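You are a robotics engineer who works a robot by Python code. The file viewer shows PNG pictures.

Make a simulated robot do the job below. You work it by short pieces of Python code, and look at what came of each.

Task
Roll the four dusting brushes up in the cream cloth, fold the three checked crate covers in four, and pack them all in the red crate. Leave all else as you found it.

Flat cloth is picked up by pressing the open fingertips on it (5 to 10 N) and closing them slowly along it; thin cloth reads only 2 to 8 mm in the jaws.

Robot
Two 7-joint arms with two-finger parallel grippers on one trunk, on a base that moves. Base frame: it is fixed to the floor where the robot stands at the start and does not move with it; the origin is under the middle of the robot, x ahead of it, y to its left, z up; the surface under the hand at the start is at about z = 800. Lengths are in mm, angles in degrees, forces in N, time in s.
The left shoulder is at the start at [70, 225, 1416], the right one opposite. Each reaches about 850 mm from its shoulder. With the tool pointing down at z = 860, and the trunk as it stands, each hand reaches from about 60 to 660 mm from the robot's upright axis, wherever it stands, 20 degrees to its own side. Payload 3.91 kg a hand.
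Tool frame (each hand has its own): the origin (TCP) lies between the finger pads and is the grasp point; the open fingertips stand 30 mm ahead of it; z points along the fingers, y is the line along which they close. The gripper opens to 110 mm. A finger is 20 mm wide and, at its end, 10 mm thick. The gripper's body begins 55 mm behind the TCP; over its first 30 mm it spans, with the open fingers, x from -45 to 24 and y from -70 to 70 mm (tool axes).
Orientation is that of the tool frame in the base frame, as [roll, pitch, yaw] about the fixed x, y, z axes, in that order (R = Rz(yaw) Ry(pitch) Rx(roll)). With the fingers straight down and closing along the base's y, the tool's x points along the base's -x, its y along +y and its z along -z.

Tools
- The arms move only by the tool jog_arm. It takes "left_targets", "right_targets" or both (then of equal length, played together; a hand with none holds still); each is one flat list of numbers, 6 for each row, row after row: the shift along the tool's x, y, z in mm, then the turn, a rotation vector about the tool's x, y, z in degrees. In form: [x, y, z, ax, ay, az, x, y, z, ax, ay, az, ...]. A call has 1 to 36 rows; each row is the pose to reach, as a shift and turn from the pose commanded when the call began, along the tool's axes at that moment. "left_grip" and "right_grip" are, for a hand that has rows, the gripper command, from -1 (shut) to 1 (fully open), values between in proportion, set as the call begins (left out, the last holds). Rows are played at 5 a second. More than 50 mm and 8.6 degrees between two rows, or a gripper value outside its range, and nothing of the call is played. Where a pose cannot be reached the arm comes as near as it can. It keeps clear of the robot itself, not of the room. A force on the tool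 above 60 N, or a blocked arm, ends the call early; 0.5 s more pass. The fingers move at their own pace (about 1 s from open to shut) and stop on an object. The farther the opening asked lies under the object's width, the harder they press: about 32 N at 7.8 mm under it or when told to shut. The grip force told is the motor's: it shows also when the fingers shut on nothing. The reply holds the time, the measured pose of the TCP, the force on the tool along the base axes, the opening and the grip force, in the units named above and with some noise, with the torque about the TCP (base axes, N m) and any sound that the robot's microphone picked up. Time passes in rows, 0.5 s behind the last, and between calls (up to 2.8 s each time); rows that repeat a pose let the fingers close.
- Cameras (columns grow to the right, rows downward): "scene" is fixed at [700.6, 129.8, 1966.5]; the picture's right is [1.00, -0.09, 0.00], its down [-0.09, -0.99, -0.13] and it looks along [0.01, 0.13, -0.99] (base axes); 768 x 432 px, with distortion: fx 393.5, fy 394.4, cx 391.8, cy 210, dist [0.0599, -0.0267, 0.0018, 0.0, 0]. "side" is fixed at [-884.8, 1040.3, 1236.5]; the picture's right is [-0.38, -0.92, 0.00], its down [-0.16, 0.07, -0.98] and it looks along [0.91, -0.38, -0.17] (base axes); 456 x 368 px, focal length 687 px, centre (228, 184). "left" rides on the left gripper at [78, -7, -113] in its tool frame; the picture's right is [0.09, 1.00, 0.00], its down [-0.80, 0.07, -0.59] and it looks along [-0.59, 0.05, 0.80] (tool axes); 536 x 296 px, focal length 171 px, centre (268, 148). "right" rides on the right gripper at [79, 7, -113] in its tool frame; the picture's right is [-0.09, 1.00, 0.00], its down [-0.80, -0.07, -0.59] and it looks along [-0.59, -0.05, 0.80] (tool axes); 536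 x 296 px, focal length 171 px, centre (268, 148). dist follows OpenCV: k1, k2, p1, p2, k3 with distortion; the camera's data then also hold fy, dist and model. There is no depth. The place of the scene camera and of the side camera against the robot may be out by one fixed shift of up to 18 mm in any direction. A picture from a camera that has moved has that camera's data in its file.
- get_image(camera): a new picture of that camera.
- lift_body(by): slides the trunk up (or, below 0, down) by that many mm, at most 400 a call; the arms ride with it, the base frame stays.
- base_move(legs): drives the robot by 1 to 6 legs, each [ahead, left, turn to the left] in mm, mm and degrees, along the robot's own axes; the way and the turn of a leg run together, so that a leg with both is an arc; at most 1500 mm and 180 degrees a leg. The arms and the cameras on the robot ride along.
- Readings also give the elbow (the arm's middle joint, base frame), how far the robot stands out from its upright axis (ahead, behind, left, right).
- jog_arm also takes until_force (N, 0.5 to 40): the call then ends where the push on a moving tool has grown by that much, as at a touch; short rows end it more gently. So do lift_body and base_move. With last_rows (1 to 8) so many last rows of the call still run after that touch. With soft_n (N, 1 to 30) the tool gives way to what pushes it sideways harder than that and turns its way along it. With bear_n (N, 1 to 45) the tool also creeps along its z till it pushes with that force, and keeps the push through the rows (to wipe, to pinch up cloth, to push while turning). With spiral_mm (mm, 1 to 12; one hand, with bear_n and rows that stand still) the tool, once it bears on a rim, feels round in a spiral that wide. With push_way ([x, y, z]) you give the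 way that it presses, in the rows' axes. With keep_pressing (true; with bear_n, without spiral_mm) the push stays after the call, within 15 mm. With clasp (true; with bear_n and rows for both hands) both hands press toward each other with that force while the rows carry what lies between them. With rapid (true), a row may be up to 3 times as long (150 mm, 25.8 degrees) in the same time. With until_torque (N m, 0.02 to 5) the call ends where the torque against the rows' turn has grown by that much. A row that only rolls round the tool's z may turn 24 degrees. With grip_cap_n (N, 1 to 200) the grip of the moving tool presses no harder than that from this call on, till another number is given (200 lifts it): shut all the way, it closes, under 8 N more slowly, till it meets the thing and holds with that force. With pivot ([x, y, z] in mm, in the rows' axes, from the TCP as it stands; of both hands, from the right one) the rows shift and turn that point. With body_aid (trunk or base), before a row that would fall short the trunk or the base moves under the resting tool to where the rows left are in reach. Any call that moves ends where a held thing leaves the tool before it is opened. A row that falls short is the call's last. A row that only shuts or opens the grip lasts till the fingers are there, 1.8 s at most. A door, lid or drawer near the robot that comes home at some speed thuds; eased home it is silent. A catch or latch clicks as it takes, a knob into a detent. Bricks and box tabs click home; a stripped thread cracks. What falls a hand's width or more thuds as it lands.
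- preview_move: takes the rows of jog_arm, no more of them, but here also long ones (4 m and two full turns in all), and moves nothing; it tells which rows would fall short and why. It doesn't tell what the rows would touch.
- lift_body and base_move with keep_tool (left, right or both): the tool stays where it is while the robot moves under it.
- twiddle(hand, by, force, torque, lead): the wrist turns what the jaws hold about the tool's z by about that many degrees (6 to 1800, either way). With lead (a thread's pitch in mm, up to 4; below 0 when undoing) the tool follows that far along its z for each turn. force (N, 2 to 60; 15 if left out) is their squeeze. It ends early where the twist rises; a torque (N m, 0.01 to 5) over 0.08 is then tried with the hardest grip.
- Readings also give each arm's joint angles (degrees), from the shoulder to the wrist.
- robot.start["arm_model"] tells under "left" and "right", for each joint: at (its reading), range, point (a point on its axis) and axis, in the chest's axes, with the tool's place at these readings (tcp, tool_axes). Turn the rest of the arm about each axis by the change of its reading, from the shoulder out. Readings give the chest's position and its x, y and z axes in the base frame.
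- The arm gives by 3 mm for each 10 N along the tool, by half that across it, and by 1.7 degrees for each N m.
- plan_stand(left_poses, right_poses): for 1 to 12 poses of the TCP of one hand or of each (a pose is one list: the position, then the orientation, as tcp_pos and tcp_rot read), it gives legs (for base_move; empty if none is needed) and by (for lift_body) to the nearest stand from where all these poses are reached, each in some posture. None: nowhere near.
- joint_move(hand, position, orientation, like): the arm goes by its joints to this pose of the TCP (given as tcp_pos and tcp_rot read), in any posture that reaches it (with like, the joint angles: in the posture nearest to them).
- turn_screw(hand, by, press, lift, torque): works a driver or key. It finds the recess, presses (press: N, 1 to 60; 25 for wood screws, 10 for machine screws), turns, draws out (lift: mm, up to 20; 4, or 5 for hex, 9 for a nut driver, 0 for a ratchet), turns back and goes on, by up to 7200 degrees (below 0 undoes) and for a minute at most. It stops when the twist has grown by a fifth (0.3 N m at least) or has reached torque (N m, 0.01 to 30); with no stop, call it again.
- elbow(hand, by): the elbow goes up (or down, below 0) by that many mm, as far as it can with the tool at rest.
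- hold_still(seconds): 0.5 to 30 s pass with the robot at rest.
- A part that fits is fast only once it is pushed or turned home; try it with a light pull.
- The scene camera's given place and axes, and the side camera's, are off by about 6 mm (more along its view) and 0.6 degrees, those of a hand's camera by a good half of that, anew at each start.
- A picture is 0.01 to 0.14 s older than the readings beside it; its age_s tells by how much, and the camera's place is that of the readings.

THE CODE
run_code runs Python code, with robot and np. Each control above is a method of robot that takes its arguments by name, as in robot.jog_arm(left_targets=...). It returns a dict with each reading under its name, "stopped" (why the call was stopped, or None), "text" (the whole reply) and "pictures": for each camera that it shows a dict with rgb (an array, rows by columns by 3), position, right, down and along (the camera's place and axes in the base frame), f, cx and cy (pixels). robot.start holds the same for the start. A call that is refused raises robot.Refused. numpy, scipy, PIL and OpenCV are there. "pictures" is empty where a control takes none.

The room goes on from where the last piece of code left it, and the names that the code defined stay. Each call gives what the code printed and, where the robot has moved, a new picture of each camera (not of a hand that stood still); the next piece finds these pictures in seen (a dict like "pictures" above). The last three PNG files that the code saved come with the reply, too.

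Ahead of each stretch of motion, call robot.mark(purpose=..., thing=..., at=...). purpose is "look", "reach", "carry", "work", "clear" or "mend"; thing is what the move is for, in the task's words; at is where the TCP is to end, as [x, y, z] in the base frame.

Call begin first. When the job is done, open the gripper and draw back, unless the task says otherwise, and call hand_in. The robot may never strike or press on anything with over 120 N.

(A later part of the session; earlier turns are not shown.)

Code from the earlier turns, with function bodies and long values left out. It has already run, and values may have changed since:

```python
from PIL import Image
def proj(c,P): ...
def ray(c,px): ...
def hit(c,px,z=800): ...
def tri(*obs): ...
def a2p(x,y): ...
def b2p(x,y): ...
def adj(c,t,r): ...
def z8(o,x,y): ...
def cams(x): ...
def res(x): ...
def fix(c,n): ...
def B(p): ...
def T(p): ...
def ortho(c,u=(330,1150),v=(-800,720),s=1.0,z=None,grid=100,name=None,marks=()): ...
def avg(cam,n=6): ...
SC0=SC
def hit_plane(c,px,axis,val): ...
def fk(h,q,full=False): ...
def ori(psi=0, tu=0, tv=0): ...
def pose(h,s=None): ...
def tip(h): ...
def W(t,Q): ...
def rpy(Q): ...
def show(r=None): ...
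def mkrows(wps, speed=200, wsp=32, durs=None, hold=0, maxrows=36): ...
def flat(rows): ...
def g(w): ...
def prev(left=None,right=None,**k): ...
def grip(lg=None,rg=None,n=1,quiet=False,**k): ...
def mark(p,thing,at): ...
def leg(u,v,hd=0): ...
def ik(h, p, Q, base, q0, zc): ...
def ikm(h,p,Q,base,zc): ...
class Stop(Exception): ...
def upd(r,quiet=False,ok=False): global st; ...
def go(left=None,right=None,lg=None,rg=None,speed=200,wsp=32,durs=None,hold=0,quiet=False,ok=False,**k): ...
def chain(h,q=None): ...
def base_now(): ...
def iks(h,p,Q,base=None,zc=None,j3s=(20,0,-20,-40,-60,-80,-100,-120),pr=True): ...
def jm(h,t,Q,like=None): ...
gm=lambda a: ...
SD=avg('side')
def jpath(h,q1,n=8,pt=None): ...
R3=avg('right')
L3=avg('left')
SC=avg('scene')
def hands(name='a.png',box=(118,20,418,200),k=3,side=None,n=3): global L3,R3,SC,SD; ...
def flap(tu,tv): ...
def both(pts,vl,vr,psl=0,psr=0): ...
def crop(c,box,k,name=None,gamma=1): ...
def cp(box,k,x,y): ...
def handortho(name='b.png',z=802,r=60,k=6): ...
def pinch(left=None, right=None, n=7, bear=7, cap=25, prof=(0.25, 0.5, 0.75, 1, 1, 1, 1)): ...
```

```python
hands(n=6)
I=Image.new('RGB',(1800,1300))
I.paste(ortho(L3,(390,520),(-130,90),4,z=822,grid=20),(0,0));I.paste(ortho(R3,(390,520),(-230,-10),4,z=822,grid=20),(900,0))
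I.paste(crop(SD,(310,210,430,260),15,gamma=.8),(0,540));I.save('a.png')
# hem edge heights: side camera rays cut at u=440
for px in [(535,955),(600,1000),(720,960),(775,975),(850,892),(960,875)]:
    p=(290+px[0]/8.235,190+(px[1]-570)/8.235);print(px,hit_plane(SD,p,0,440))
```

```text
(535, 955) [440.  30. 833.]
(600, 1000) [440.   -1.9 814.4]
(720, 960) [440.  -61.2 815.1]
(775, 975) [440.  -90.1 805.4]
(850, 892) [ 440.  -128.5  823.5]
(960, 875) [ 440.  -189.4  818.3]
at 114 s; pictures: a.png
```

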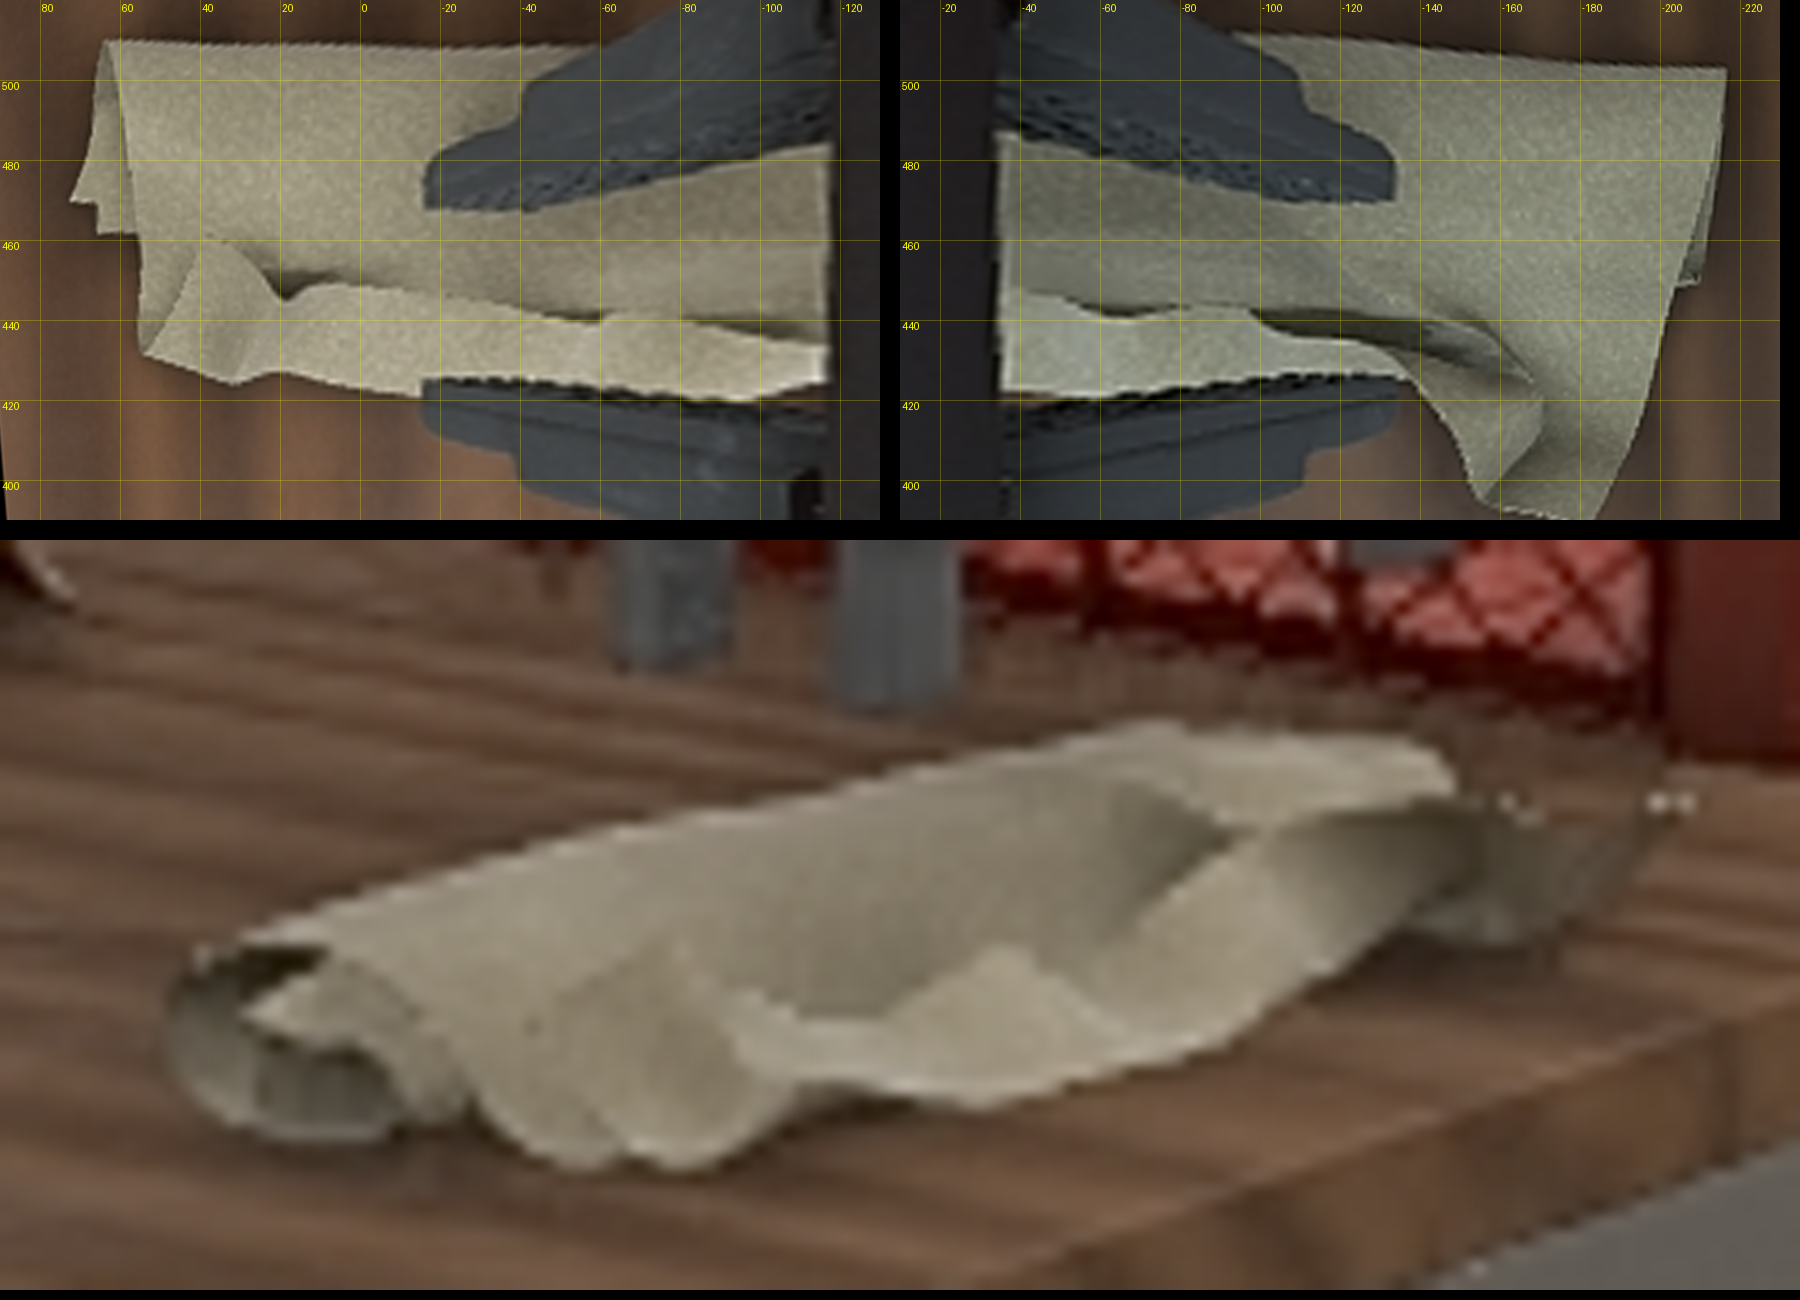

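```python
mark('reach','the roll of brushes',(487,-137,838))
go([W((484,-5,848),ori(-90)),W((487,-5,830),ori(-90)),W((487,-5,807.5),ori(-90))],[W((484,-137,848),ori(90)),W((487,-137,830),ori(90)),W((487,-137,807.5),ori(90))],lg=60,rg=60,speed=[70,50,40])
go([W((492,-5,807),ori(-90))],[W((492,-137,807),ori(90))],lg=0,rg=0,durs=[.6],hold=3,grip_cap_n=14)
hands(box=(118,0,418,190),side=(290,190,430,275))
```

```text
left tip [486.5  -4.3 807.2] z [  -1    0 -100] x [  0 100   0] w 60.1 gf 0.0 F [2.  0.3 0.8] q [  72   14 -126   88  -49  -16   73] elb [ 470.  215. 1288.]
right tip [ 486.4 -136.7  806.9] z [   0    1 -100] x [   1 -100   -1] w 59.8 gf 0.0 F [ 0.3 -0.   1.5] q [  71   16 -125   88  -49  -17   71] elb [ 469. -362. 1283.]
t 116.5 base [126.2 -70.2] 0.4 chest z 1388.2 stopped None
["left joints allow a turn about the tool's z of: [260.0, -290.0]", "right joints allow a turn about the tool's z of: [290.0, -260.0]", 'stops so far: 4']
left tip [492.6  -4.9 807.2] z [   1    0 -100] x [ -1 100   0] w 33.7 gf 12.3 F [2.5 0.2 1.9] q [  73   14 -127   87  -48  -15   74] elb [ 471.  213. 1291.]
right tip [ 491.1 -136.5  808.3] z [   0    0 -100] x [   0 -100    0] w 33.9 gf 11.7 F [-3.  -0.6  3.4] q [  71   16 -124   88  -50  -17   72] elb [ 470. -360. 1284.]
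t 118.7 base [126.2 -70.1] 0.4 chest z 1388.7 stopped None
["left joints allow a turn about the tool's z of: [260.0, -290.0]", "right joints allow a turn about the tool's z of: [290.0, -260.0]", 'stops so far: 4']
at 120 s; pictures: scene, right, left, side, a.png
```

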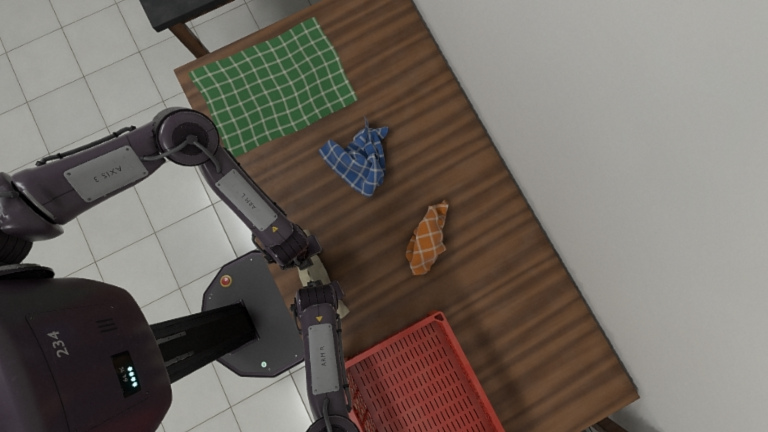

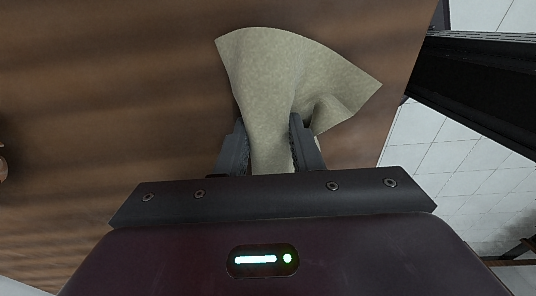

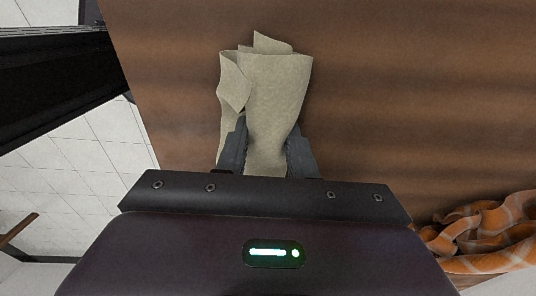

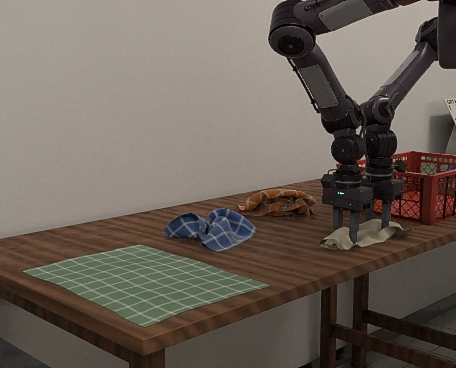

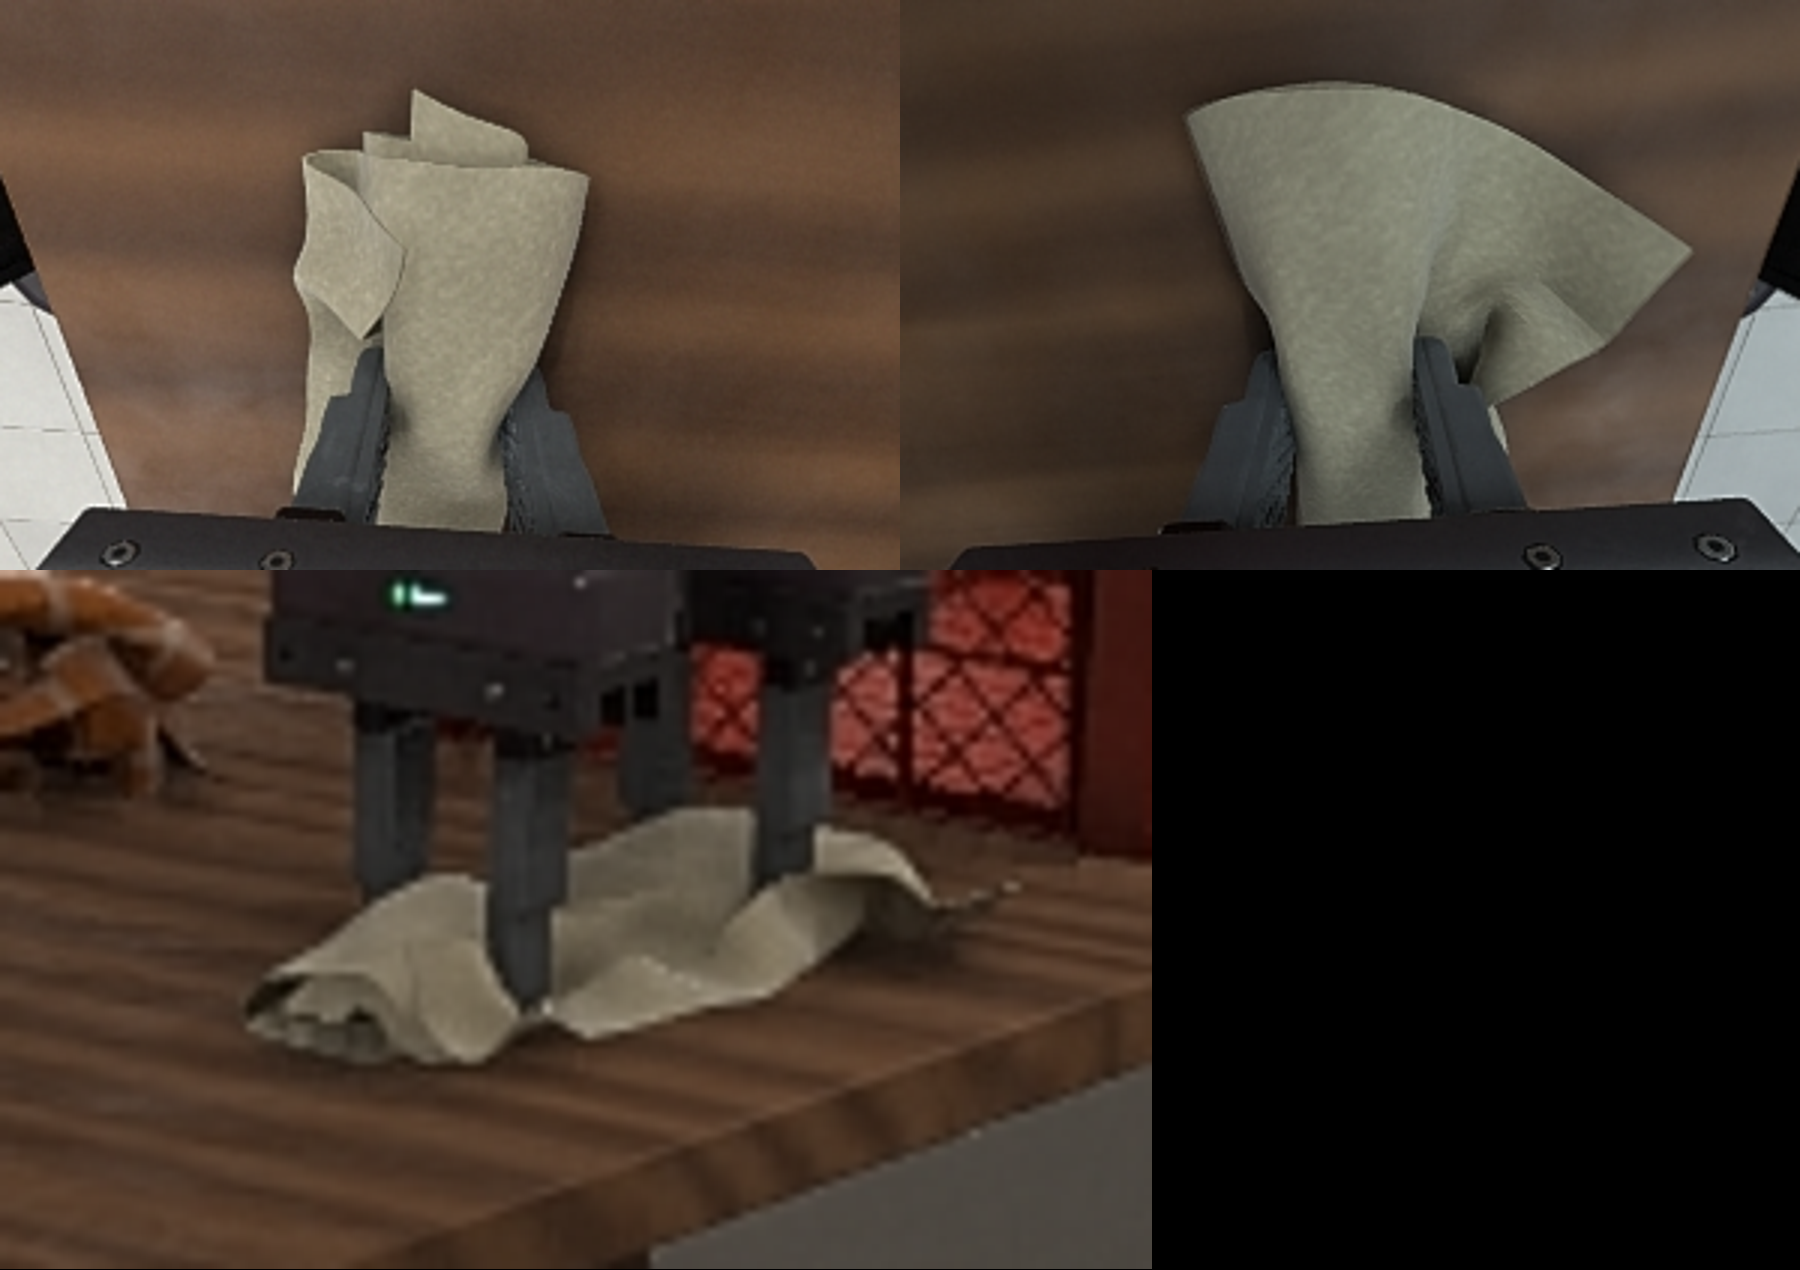

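```python
mark('work','roll the cream cloth round the brushes',(585,-137,915))
go([W((500,-5,850),ori(-90)),W((585,-5,885),ori(-90))],[W((499,-137,851),ori(90)),W((584,-137,886),ori(90))],speed=110)
hands(box=(118,0,418,190),side=(240,150,400,255))
```

```text
left tip [585.1  -5.5 884.8] z [   0    0 -100] x [ -1 100   0] w 31.7 gf 11.8 F [ 2.2  0.2 -1.3] q [  83   13 -122   81  -56   -2   69] elb [ 485.  210. 1343.]
right tip [ 584.6 -137.5  884.7] z [  -1    0 -100] x [   1 -100    0] w 32.1 gf 11.3 F [-4.2 -0.2 -2.2] q [  81   16 -119   82  -58   -4   67] elb [ 484. -358. 1334.]
t 122.7 base [126.2 -70.2] 0.4 chest z 1389.3 stopped None
["left joints allow a turn about the tool's z of: [250.0, -120.0]", "right joints allow a turn about the tool's z of: [120.0, -250.0]", 'stops so far: 4']
at 124 s; pictures: scene, right, left, side, a.png
```

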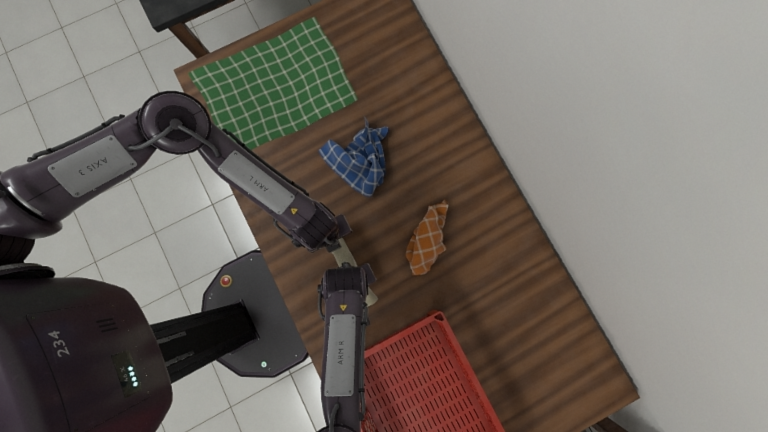

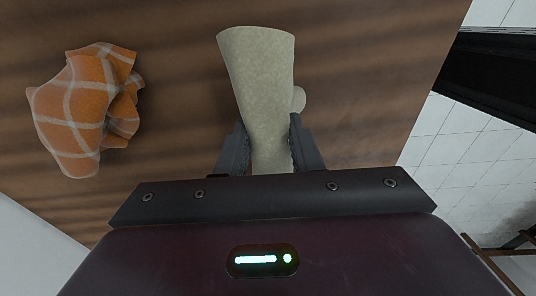

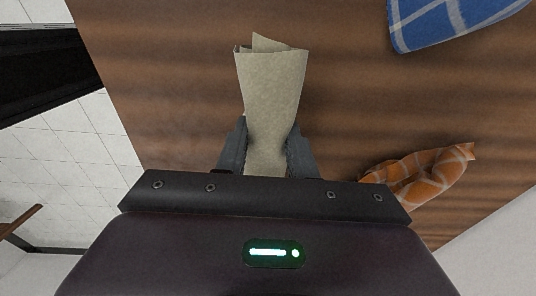

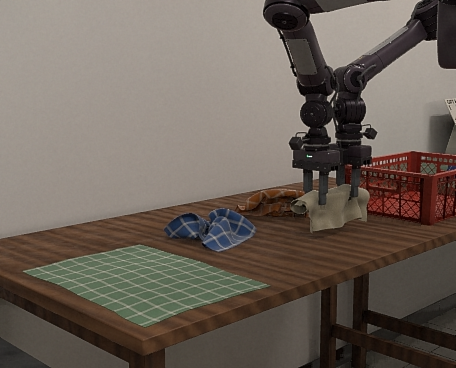

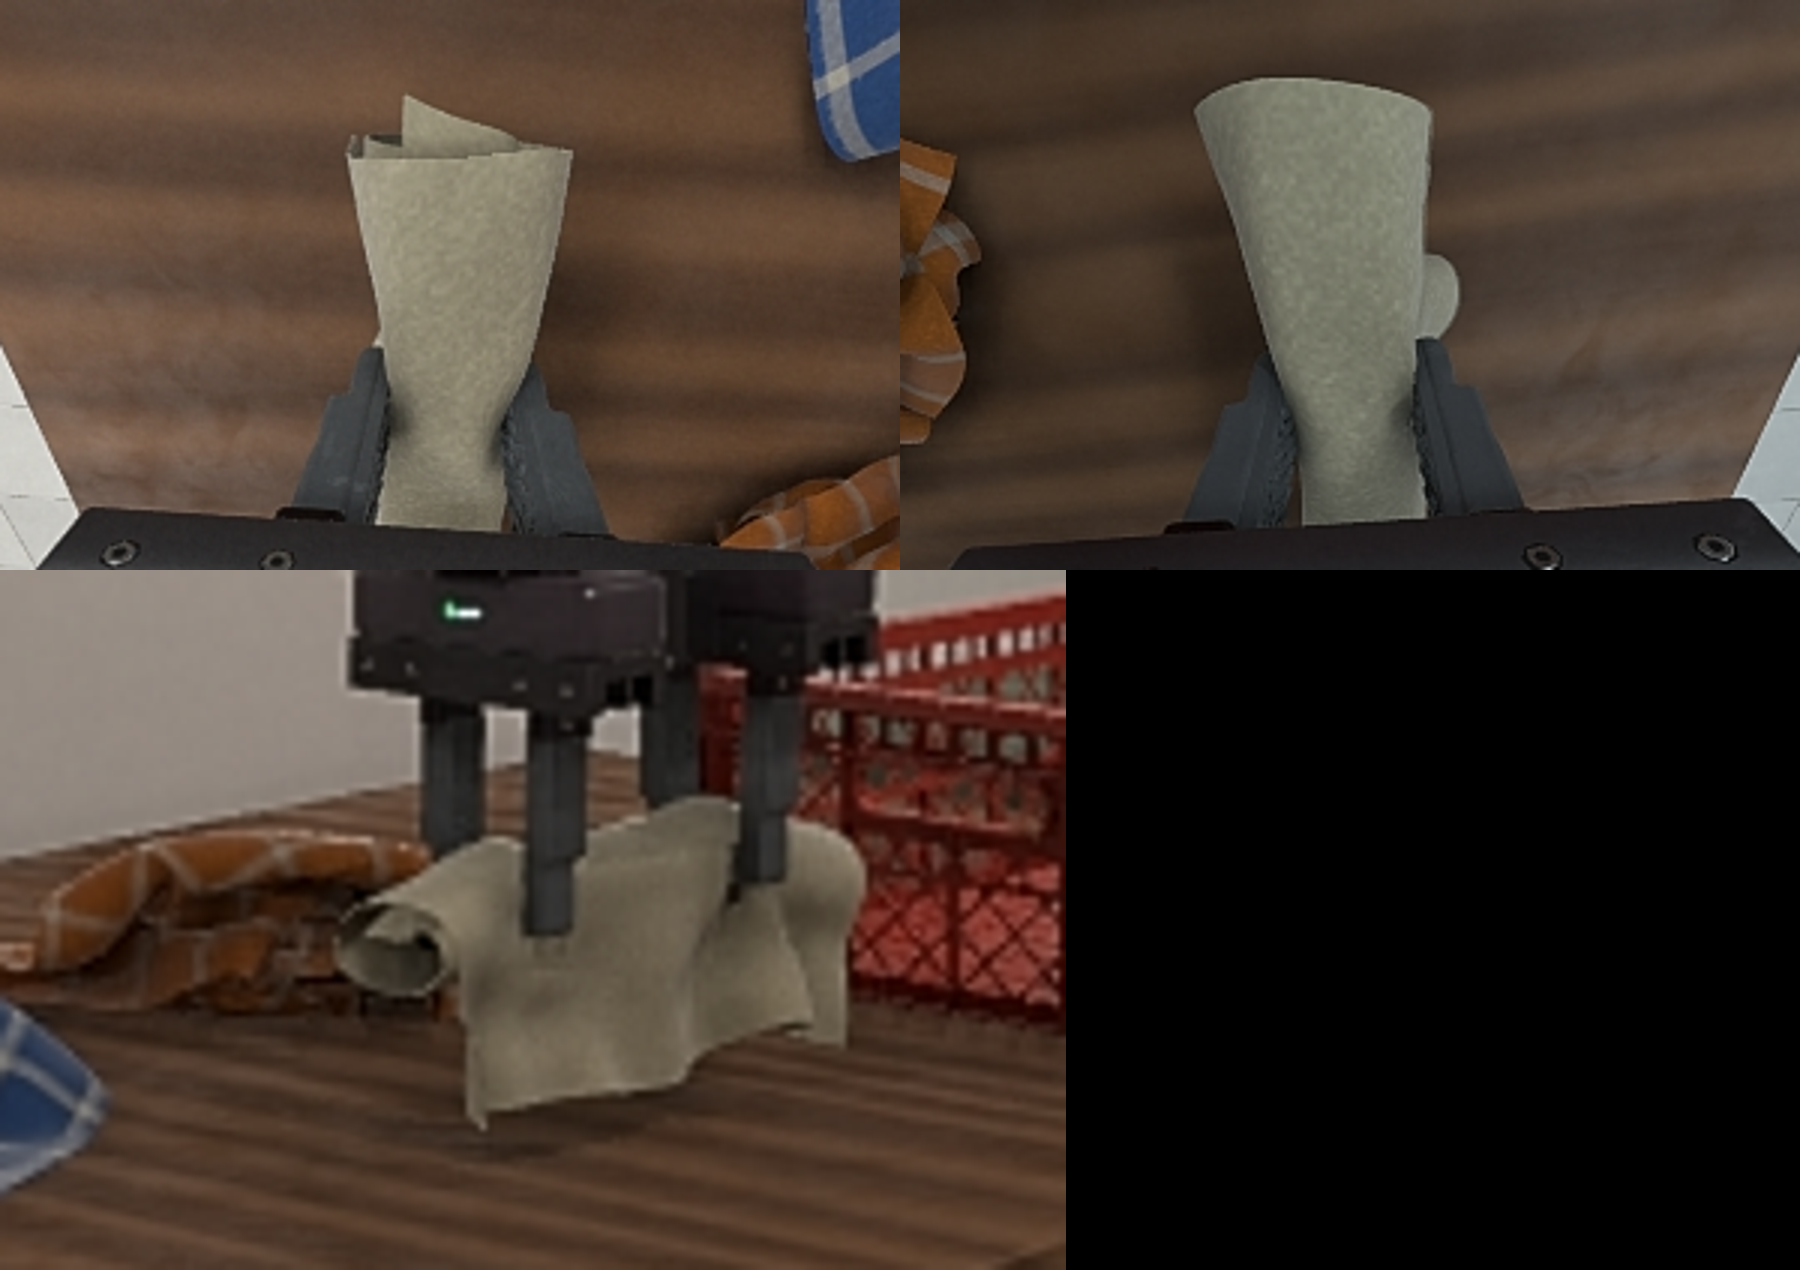

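```python
mark('work','roll the cream cloth round the brushes',(450,-137,839))
pl=[(560,860),(515,830),(470,813),(450,809)]
go([W((p[0]+.5,-5.5,p[1]),ori(-90)) for p in pl],[W((p[0],-137.5,p[1]),ori(90)) for p in pl],speed=90)
hands(box=(118,0,418,190),side=(290,190,440,275))
```

```text
left tip [450.6  -4.2 809.3] z [   0    0 -100] x [  0 100   0] w 31.7 gf 11.4 F [ 4.8 -1.  -1.5] q [  70   16 -125   93  -50  -22   75] elb [ 463.  227. 1277.]
right tip [ 450.1 -136.5  808.8] z [   1    0 -100] x [   0 -100    0] w 32.1 gf 12.9 F [-0.4 -1.6  1.4] q [  69   18 -125   94  -50  -23   75] elb [ 464. -368. 1276.]
t 127.0 base [126.2 -70.2] 0.4 chest z 1389.6 stopped None
["left joints allow a turn about the tool's z of: [260.0, -290.0]", "right joints allow a turn about the tool's z of: [290.0, -260.0]", 'stops so far: 4']
at 128 s; pictures: scene, right, left, side, a.png
```

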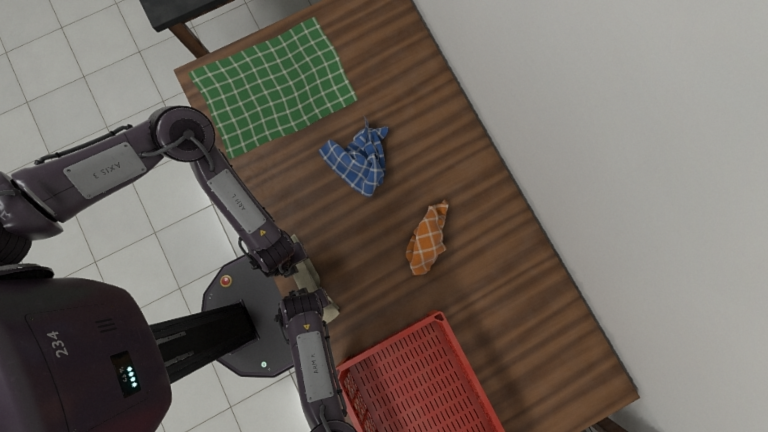

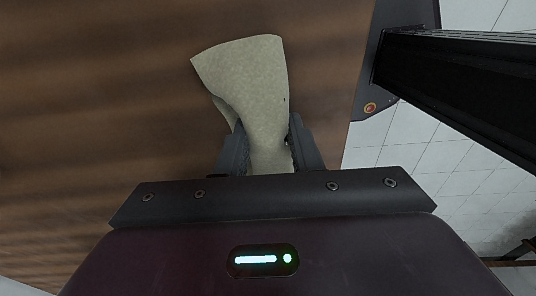

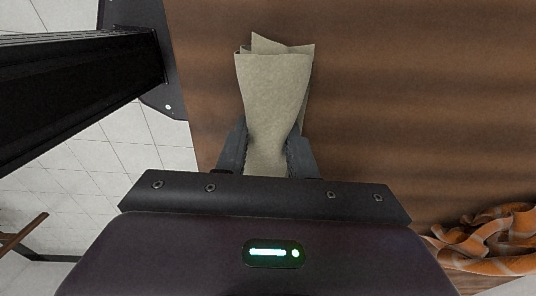

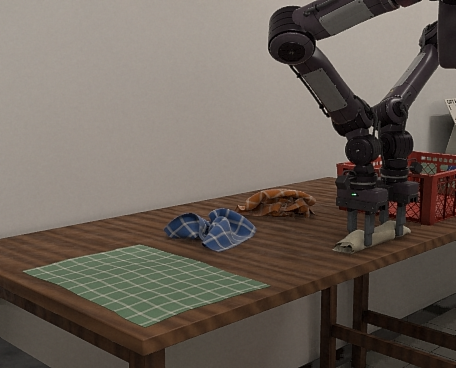

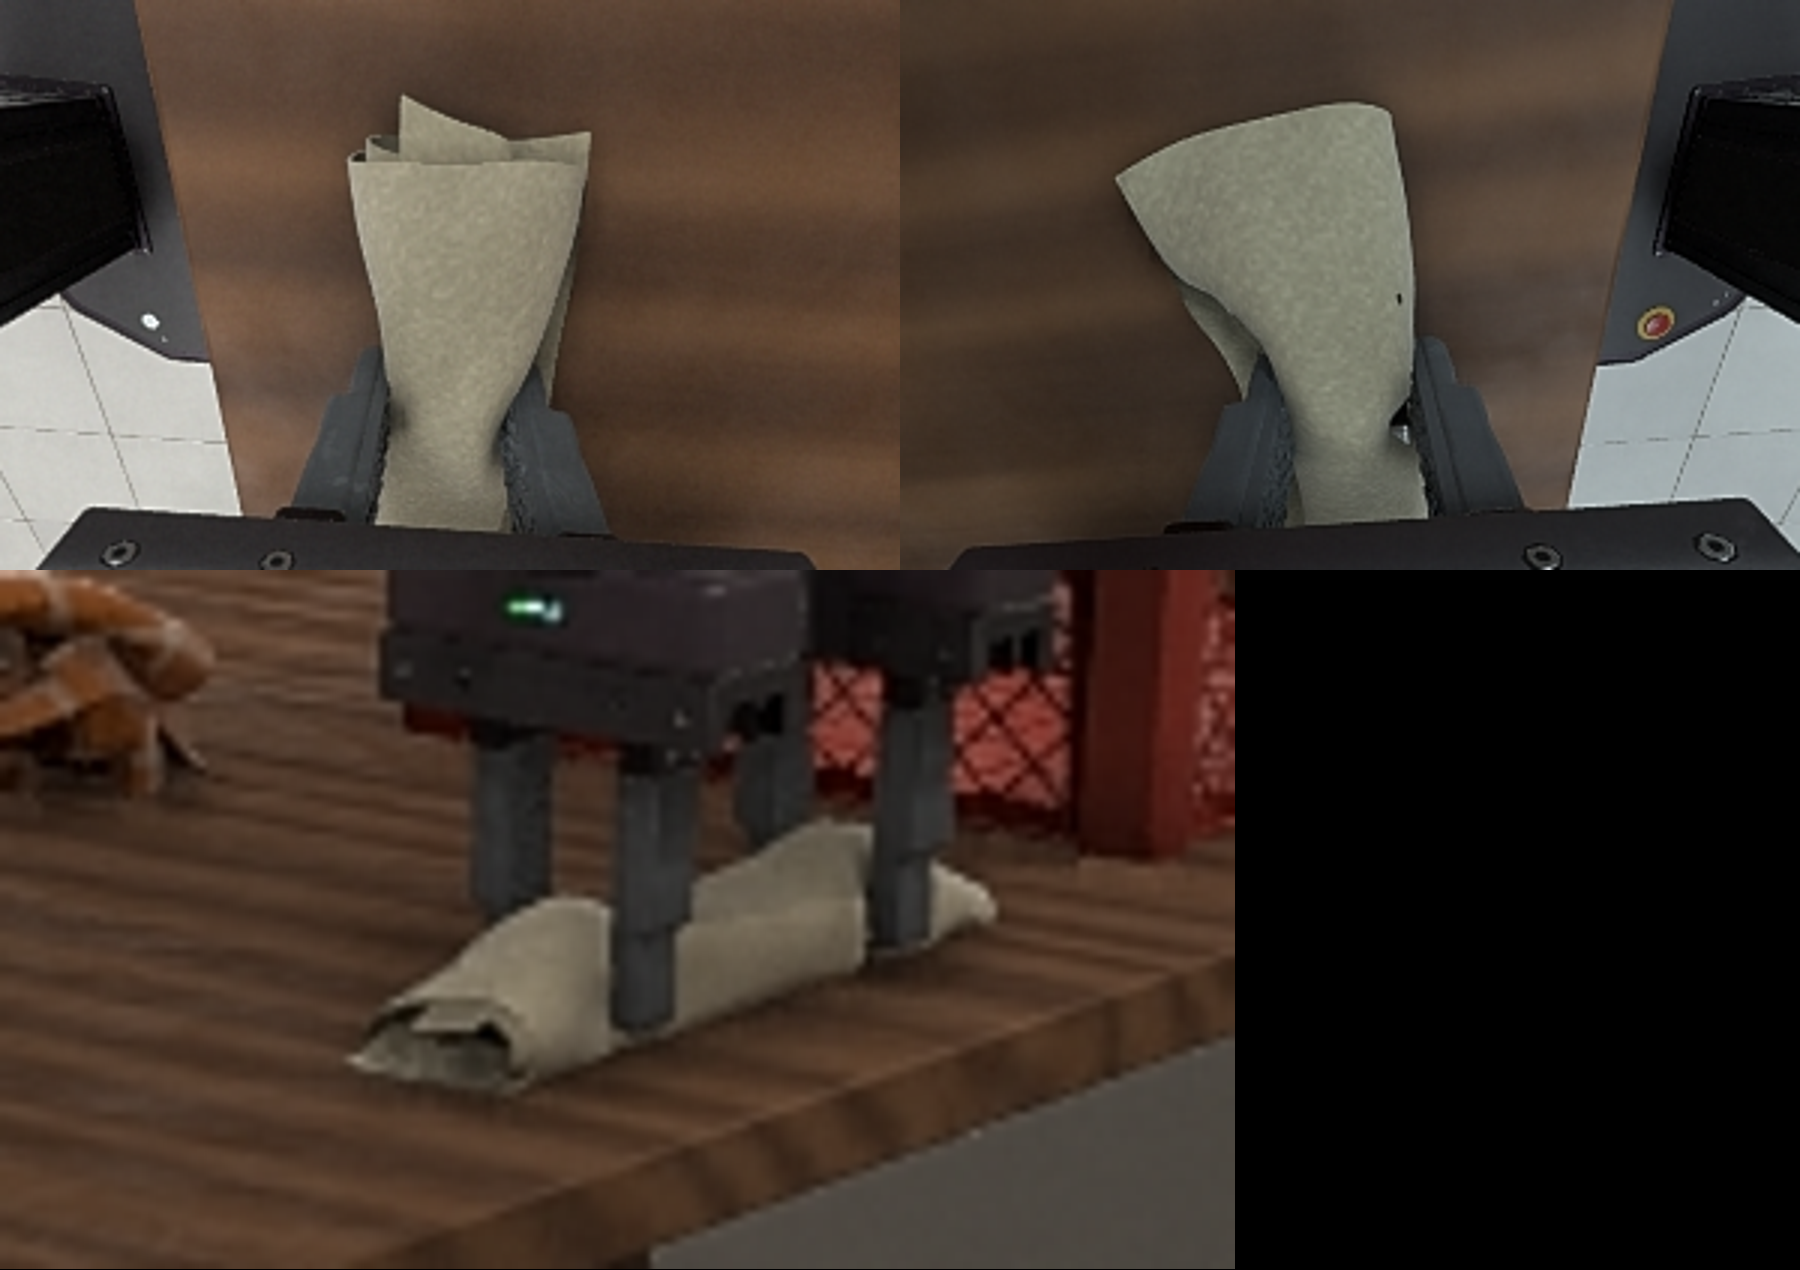

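```python
mark('clear','the roll of brushes',(470,-137,950))
go([W((450.5,-4.5,807.5),ori(-90))],[W((450,-136.5,807.5),ori(90))],lg=62,rg=62,durs=[.3],hold=2,quiet=True)
go([W((452,-2,850),ori(-90)),W((520,110,915),ori(-90))],[W((452,-138,850),ori(90)),W((540,-140,915),ori(90))],speed=200)
hands(box=(118,0,418,190),side=(290,190,440,275))
ortho(SC,(380,620),(-260,120),4,grid=50,name='b.png')
```

```text
left tip [520.  110.4 915. ] z [   1    0 -100] x [  0 100   0] w 61.6 gf 0.1 F [ 1.2 -2.4 -2.3] q [  87   40 -123  107  -56  -12   64] elb [ 432.  337. 1367.]
right tip [ 540.  -140.3  915.1] z [   0    1 -100] x [   0 -100   -1] w 62.3 gf 0.1 F [-0.6  0.  -0.9] q [  83   22 -116   96  -61   -9   74] elb [ 478. -388. 1347.]
t 132.1 base [126.2 -70.2] 0.4 chest z 1388.9 stopped None
["left joints allow a turn about the tool's z of: [240.0, -120.0]", "right joints allow a turn about the tool's z of: [110.0, -260.0]", 'stops so far: 4']
at 132 s; pictures: scene, right, left, side, a.png, b.png
```

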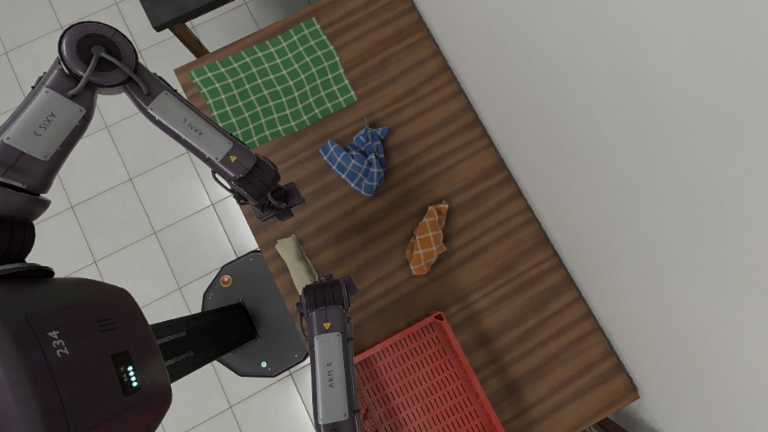

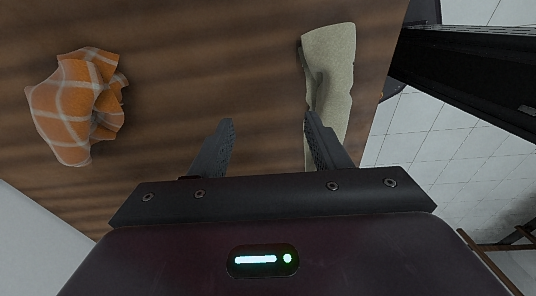

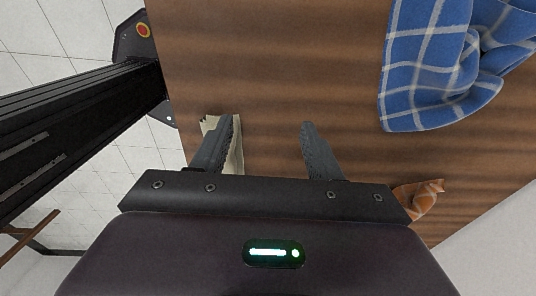

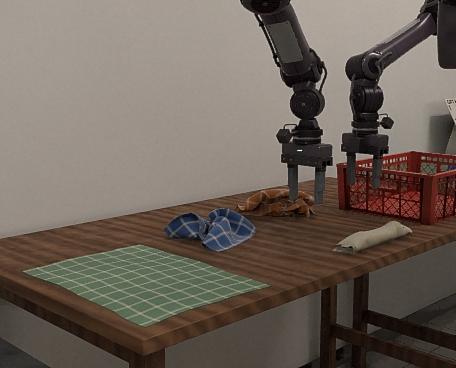

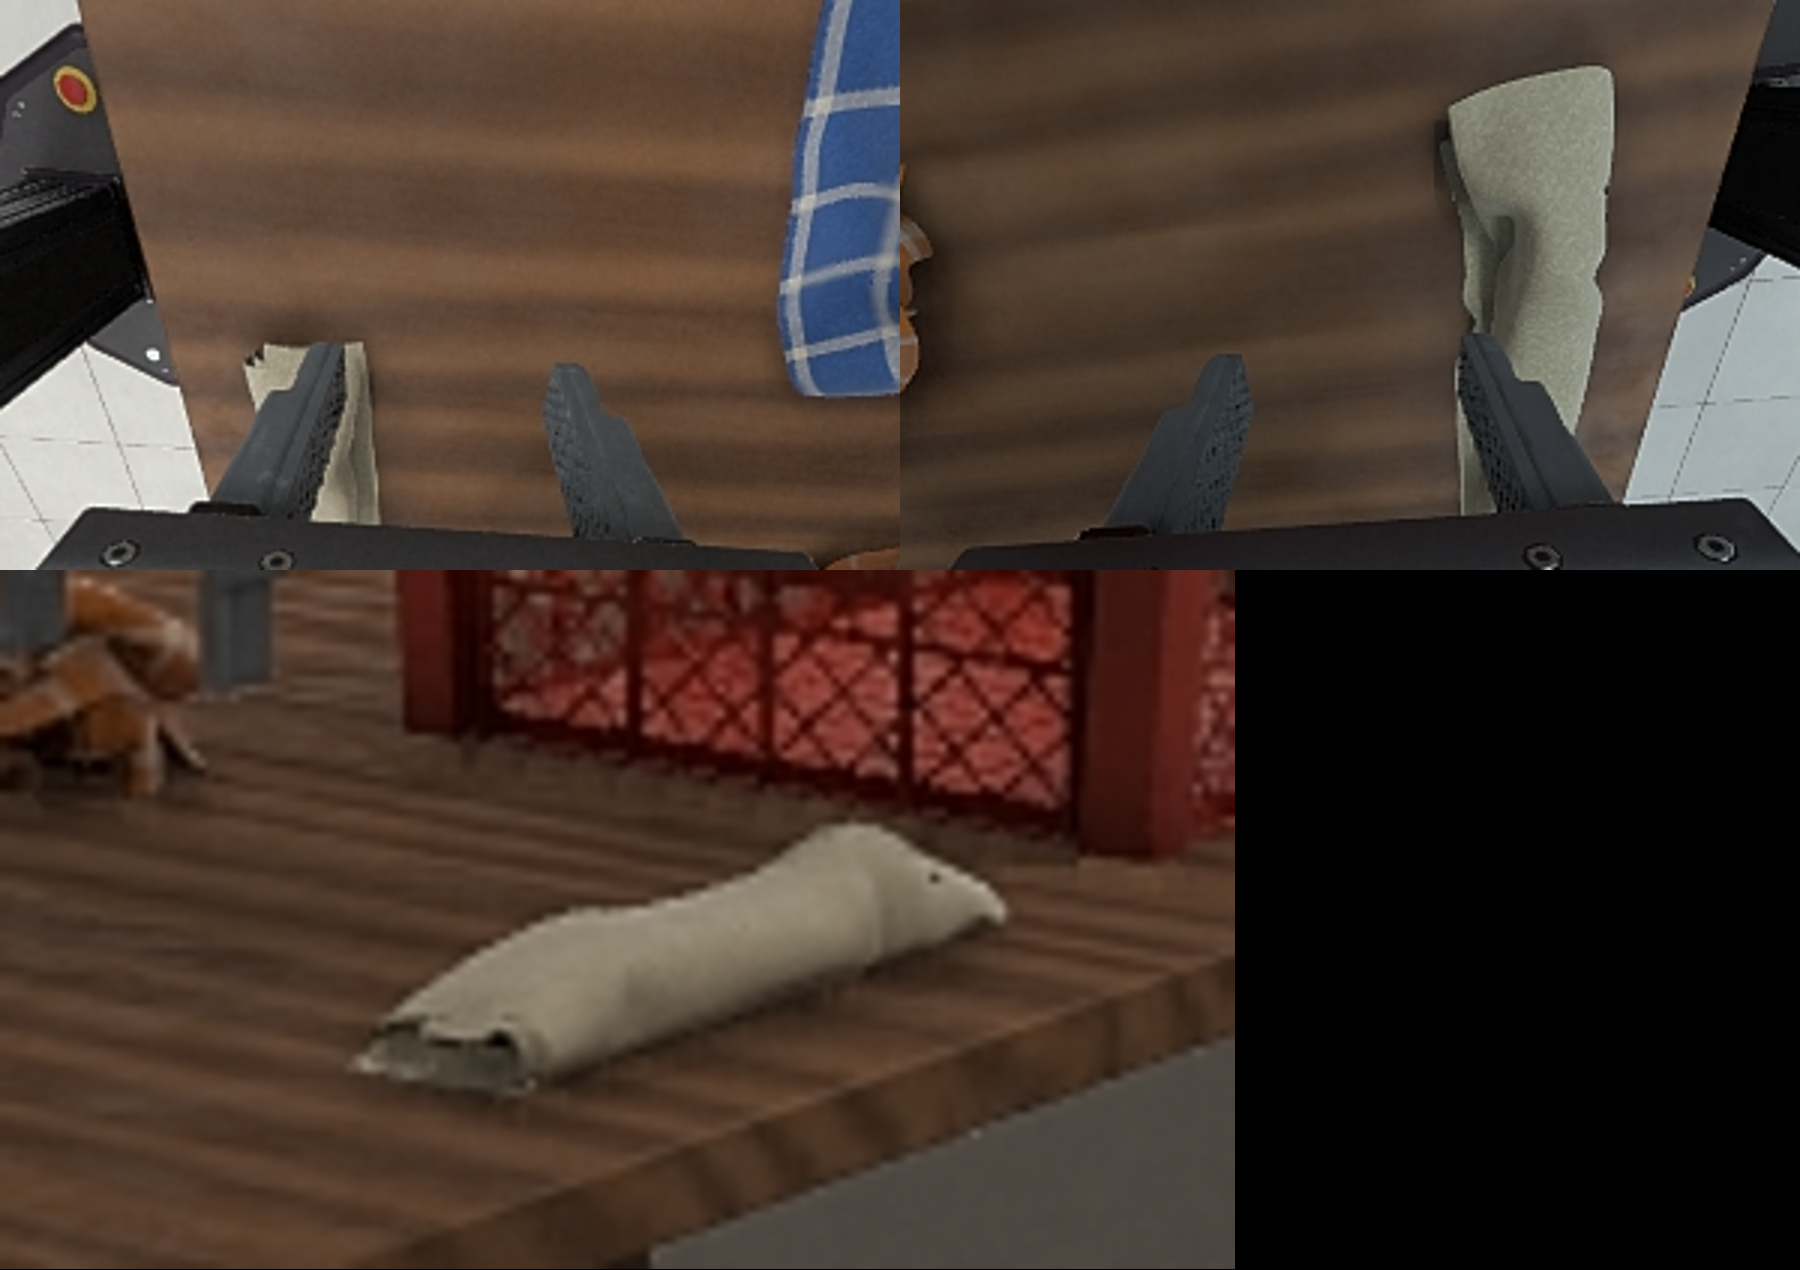

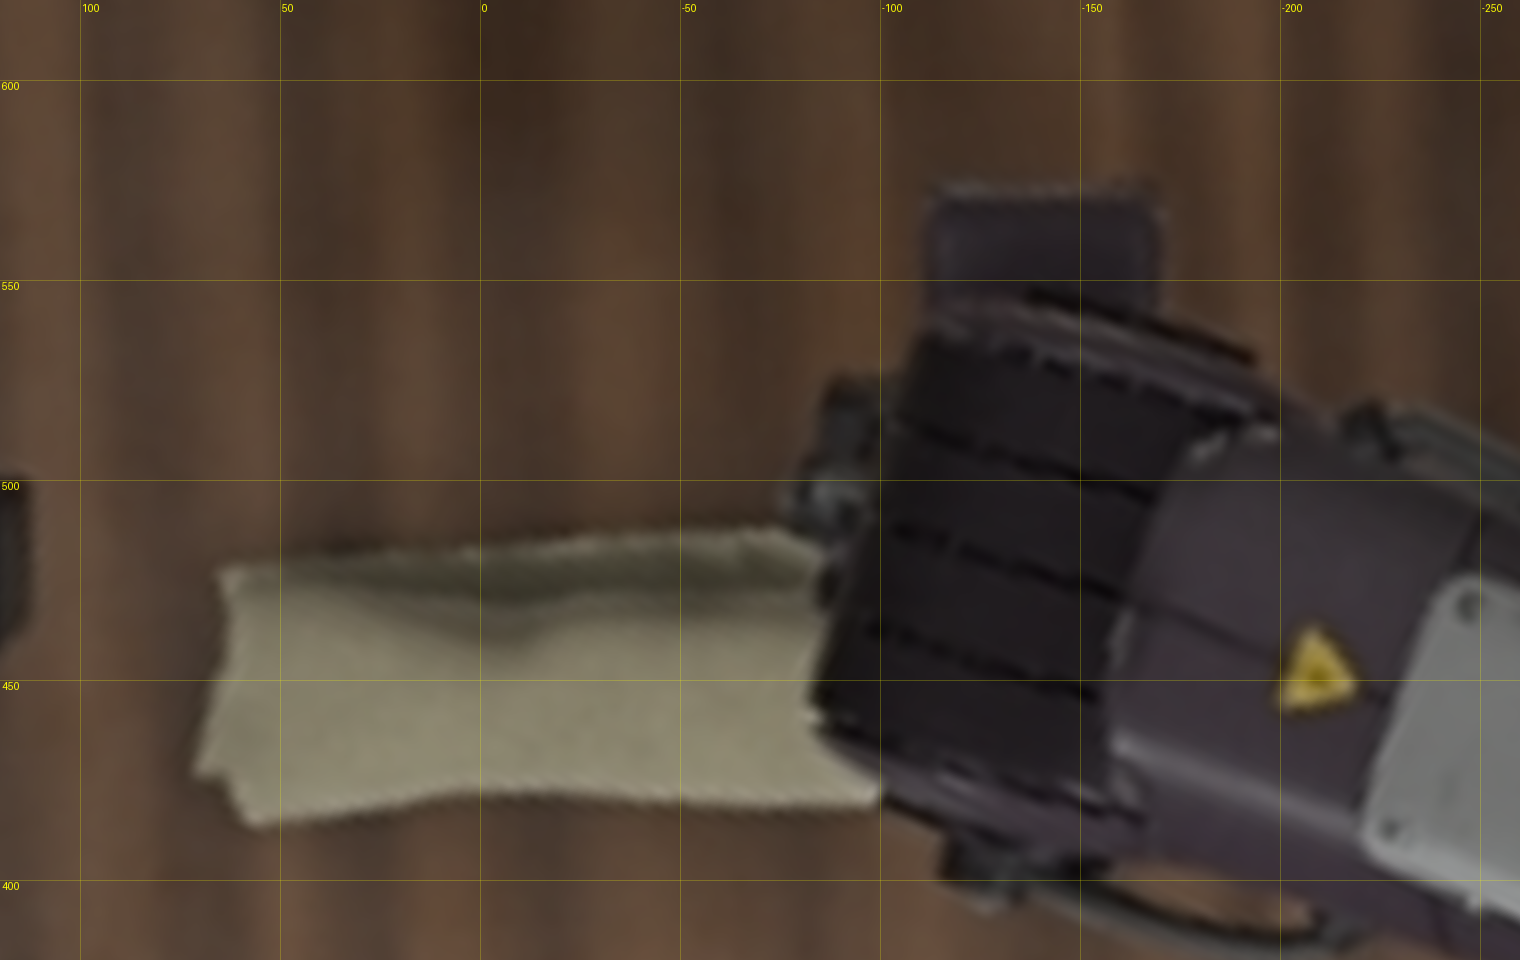

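```python
mark('reach','green crate cover',(535,400,945))
upd(robot.base_move(legs=[leg(118,475,0)]),quiet=True)
mark('reach','green crate cover',(615,366,850))
go([W((610,628,860),ori(-90)),W((618,628,822),ori(-90))],[W((607,360,860),ori(90)),W((614.5,358,822),ori(90))],lg=50,rg=50,speed=160)
hands();handortho(r=75,k=5)
ortho(SC0,(380,860),(300,700),3,grid=50,name='c.png',marks=[tip('left'),tip('right')])
```

```text
left tip [617.7 628.9 821.8] z [  -1    0 -100] x [  0 100   0] w 49.7 gf 0.0 F [ 0.4 -0.7  1.6] q [  75   19 -123   67  -50    1   52] elb [ 462.  787. 1304.]
right tip [614.  359.4 821.4] z [   0    0 -100] x [   0 -100    0] w 49.5 gf 0.0 F [-0.   0.4  0.4] q [  73   16 -121   66  -52   -1   54] elb [ 464.  187. 1296.]
t 137.6 base [112.8 480.2] -0.2 chest z 1389.7 stopped None
["left joints allow a turn about the tool's z of: [240.0, -290.0]", "right joints allow a turn about the tool's z of: [280.0, -240.0]", 'stops so far: 4']
at 138 s; pictures: scene, right, left, side, a.png, b.png, c.png
```

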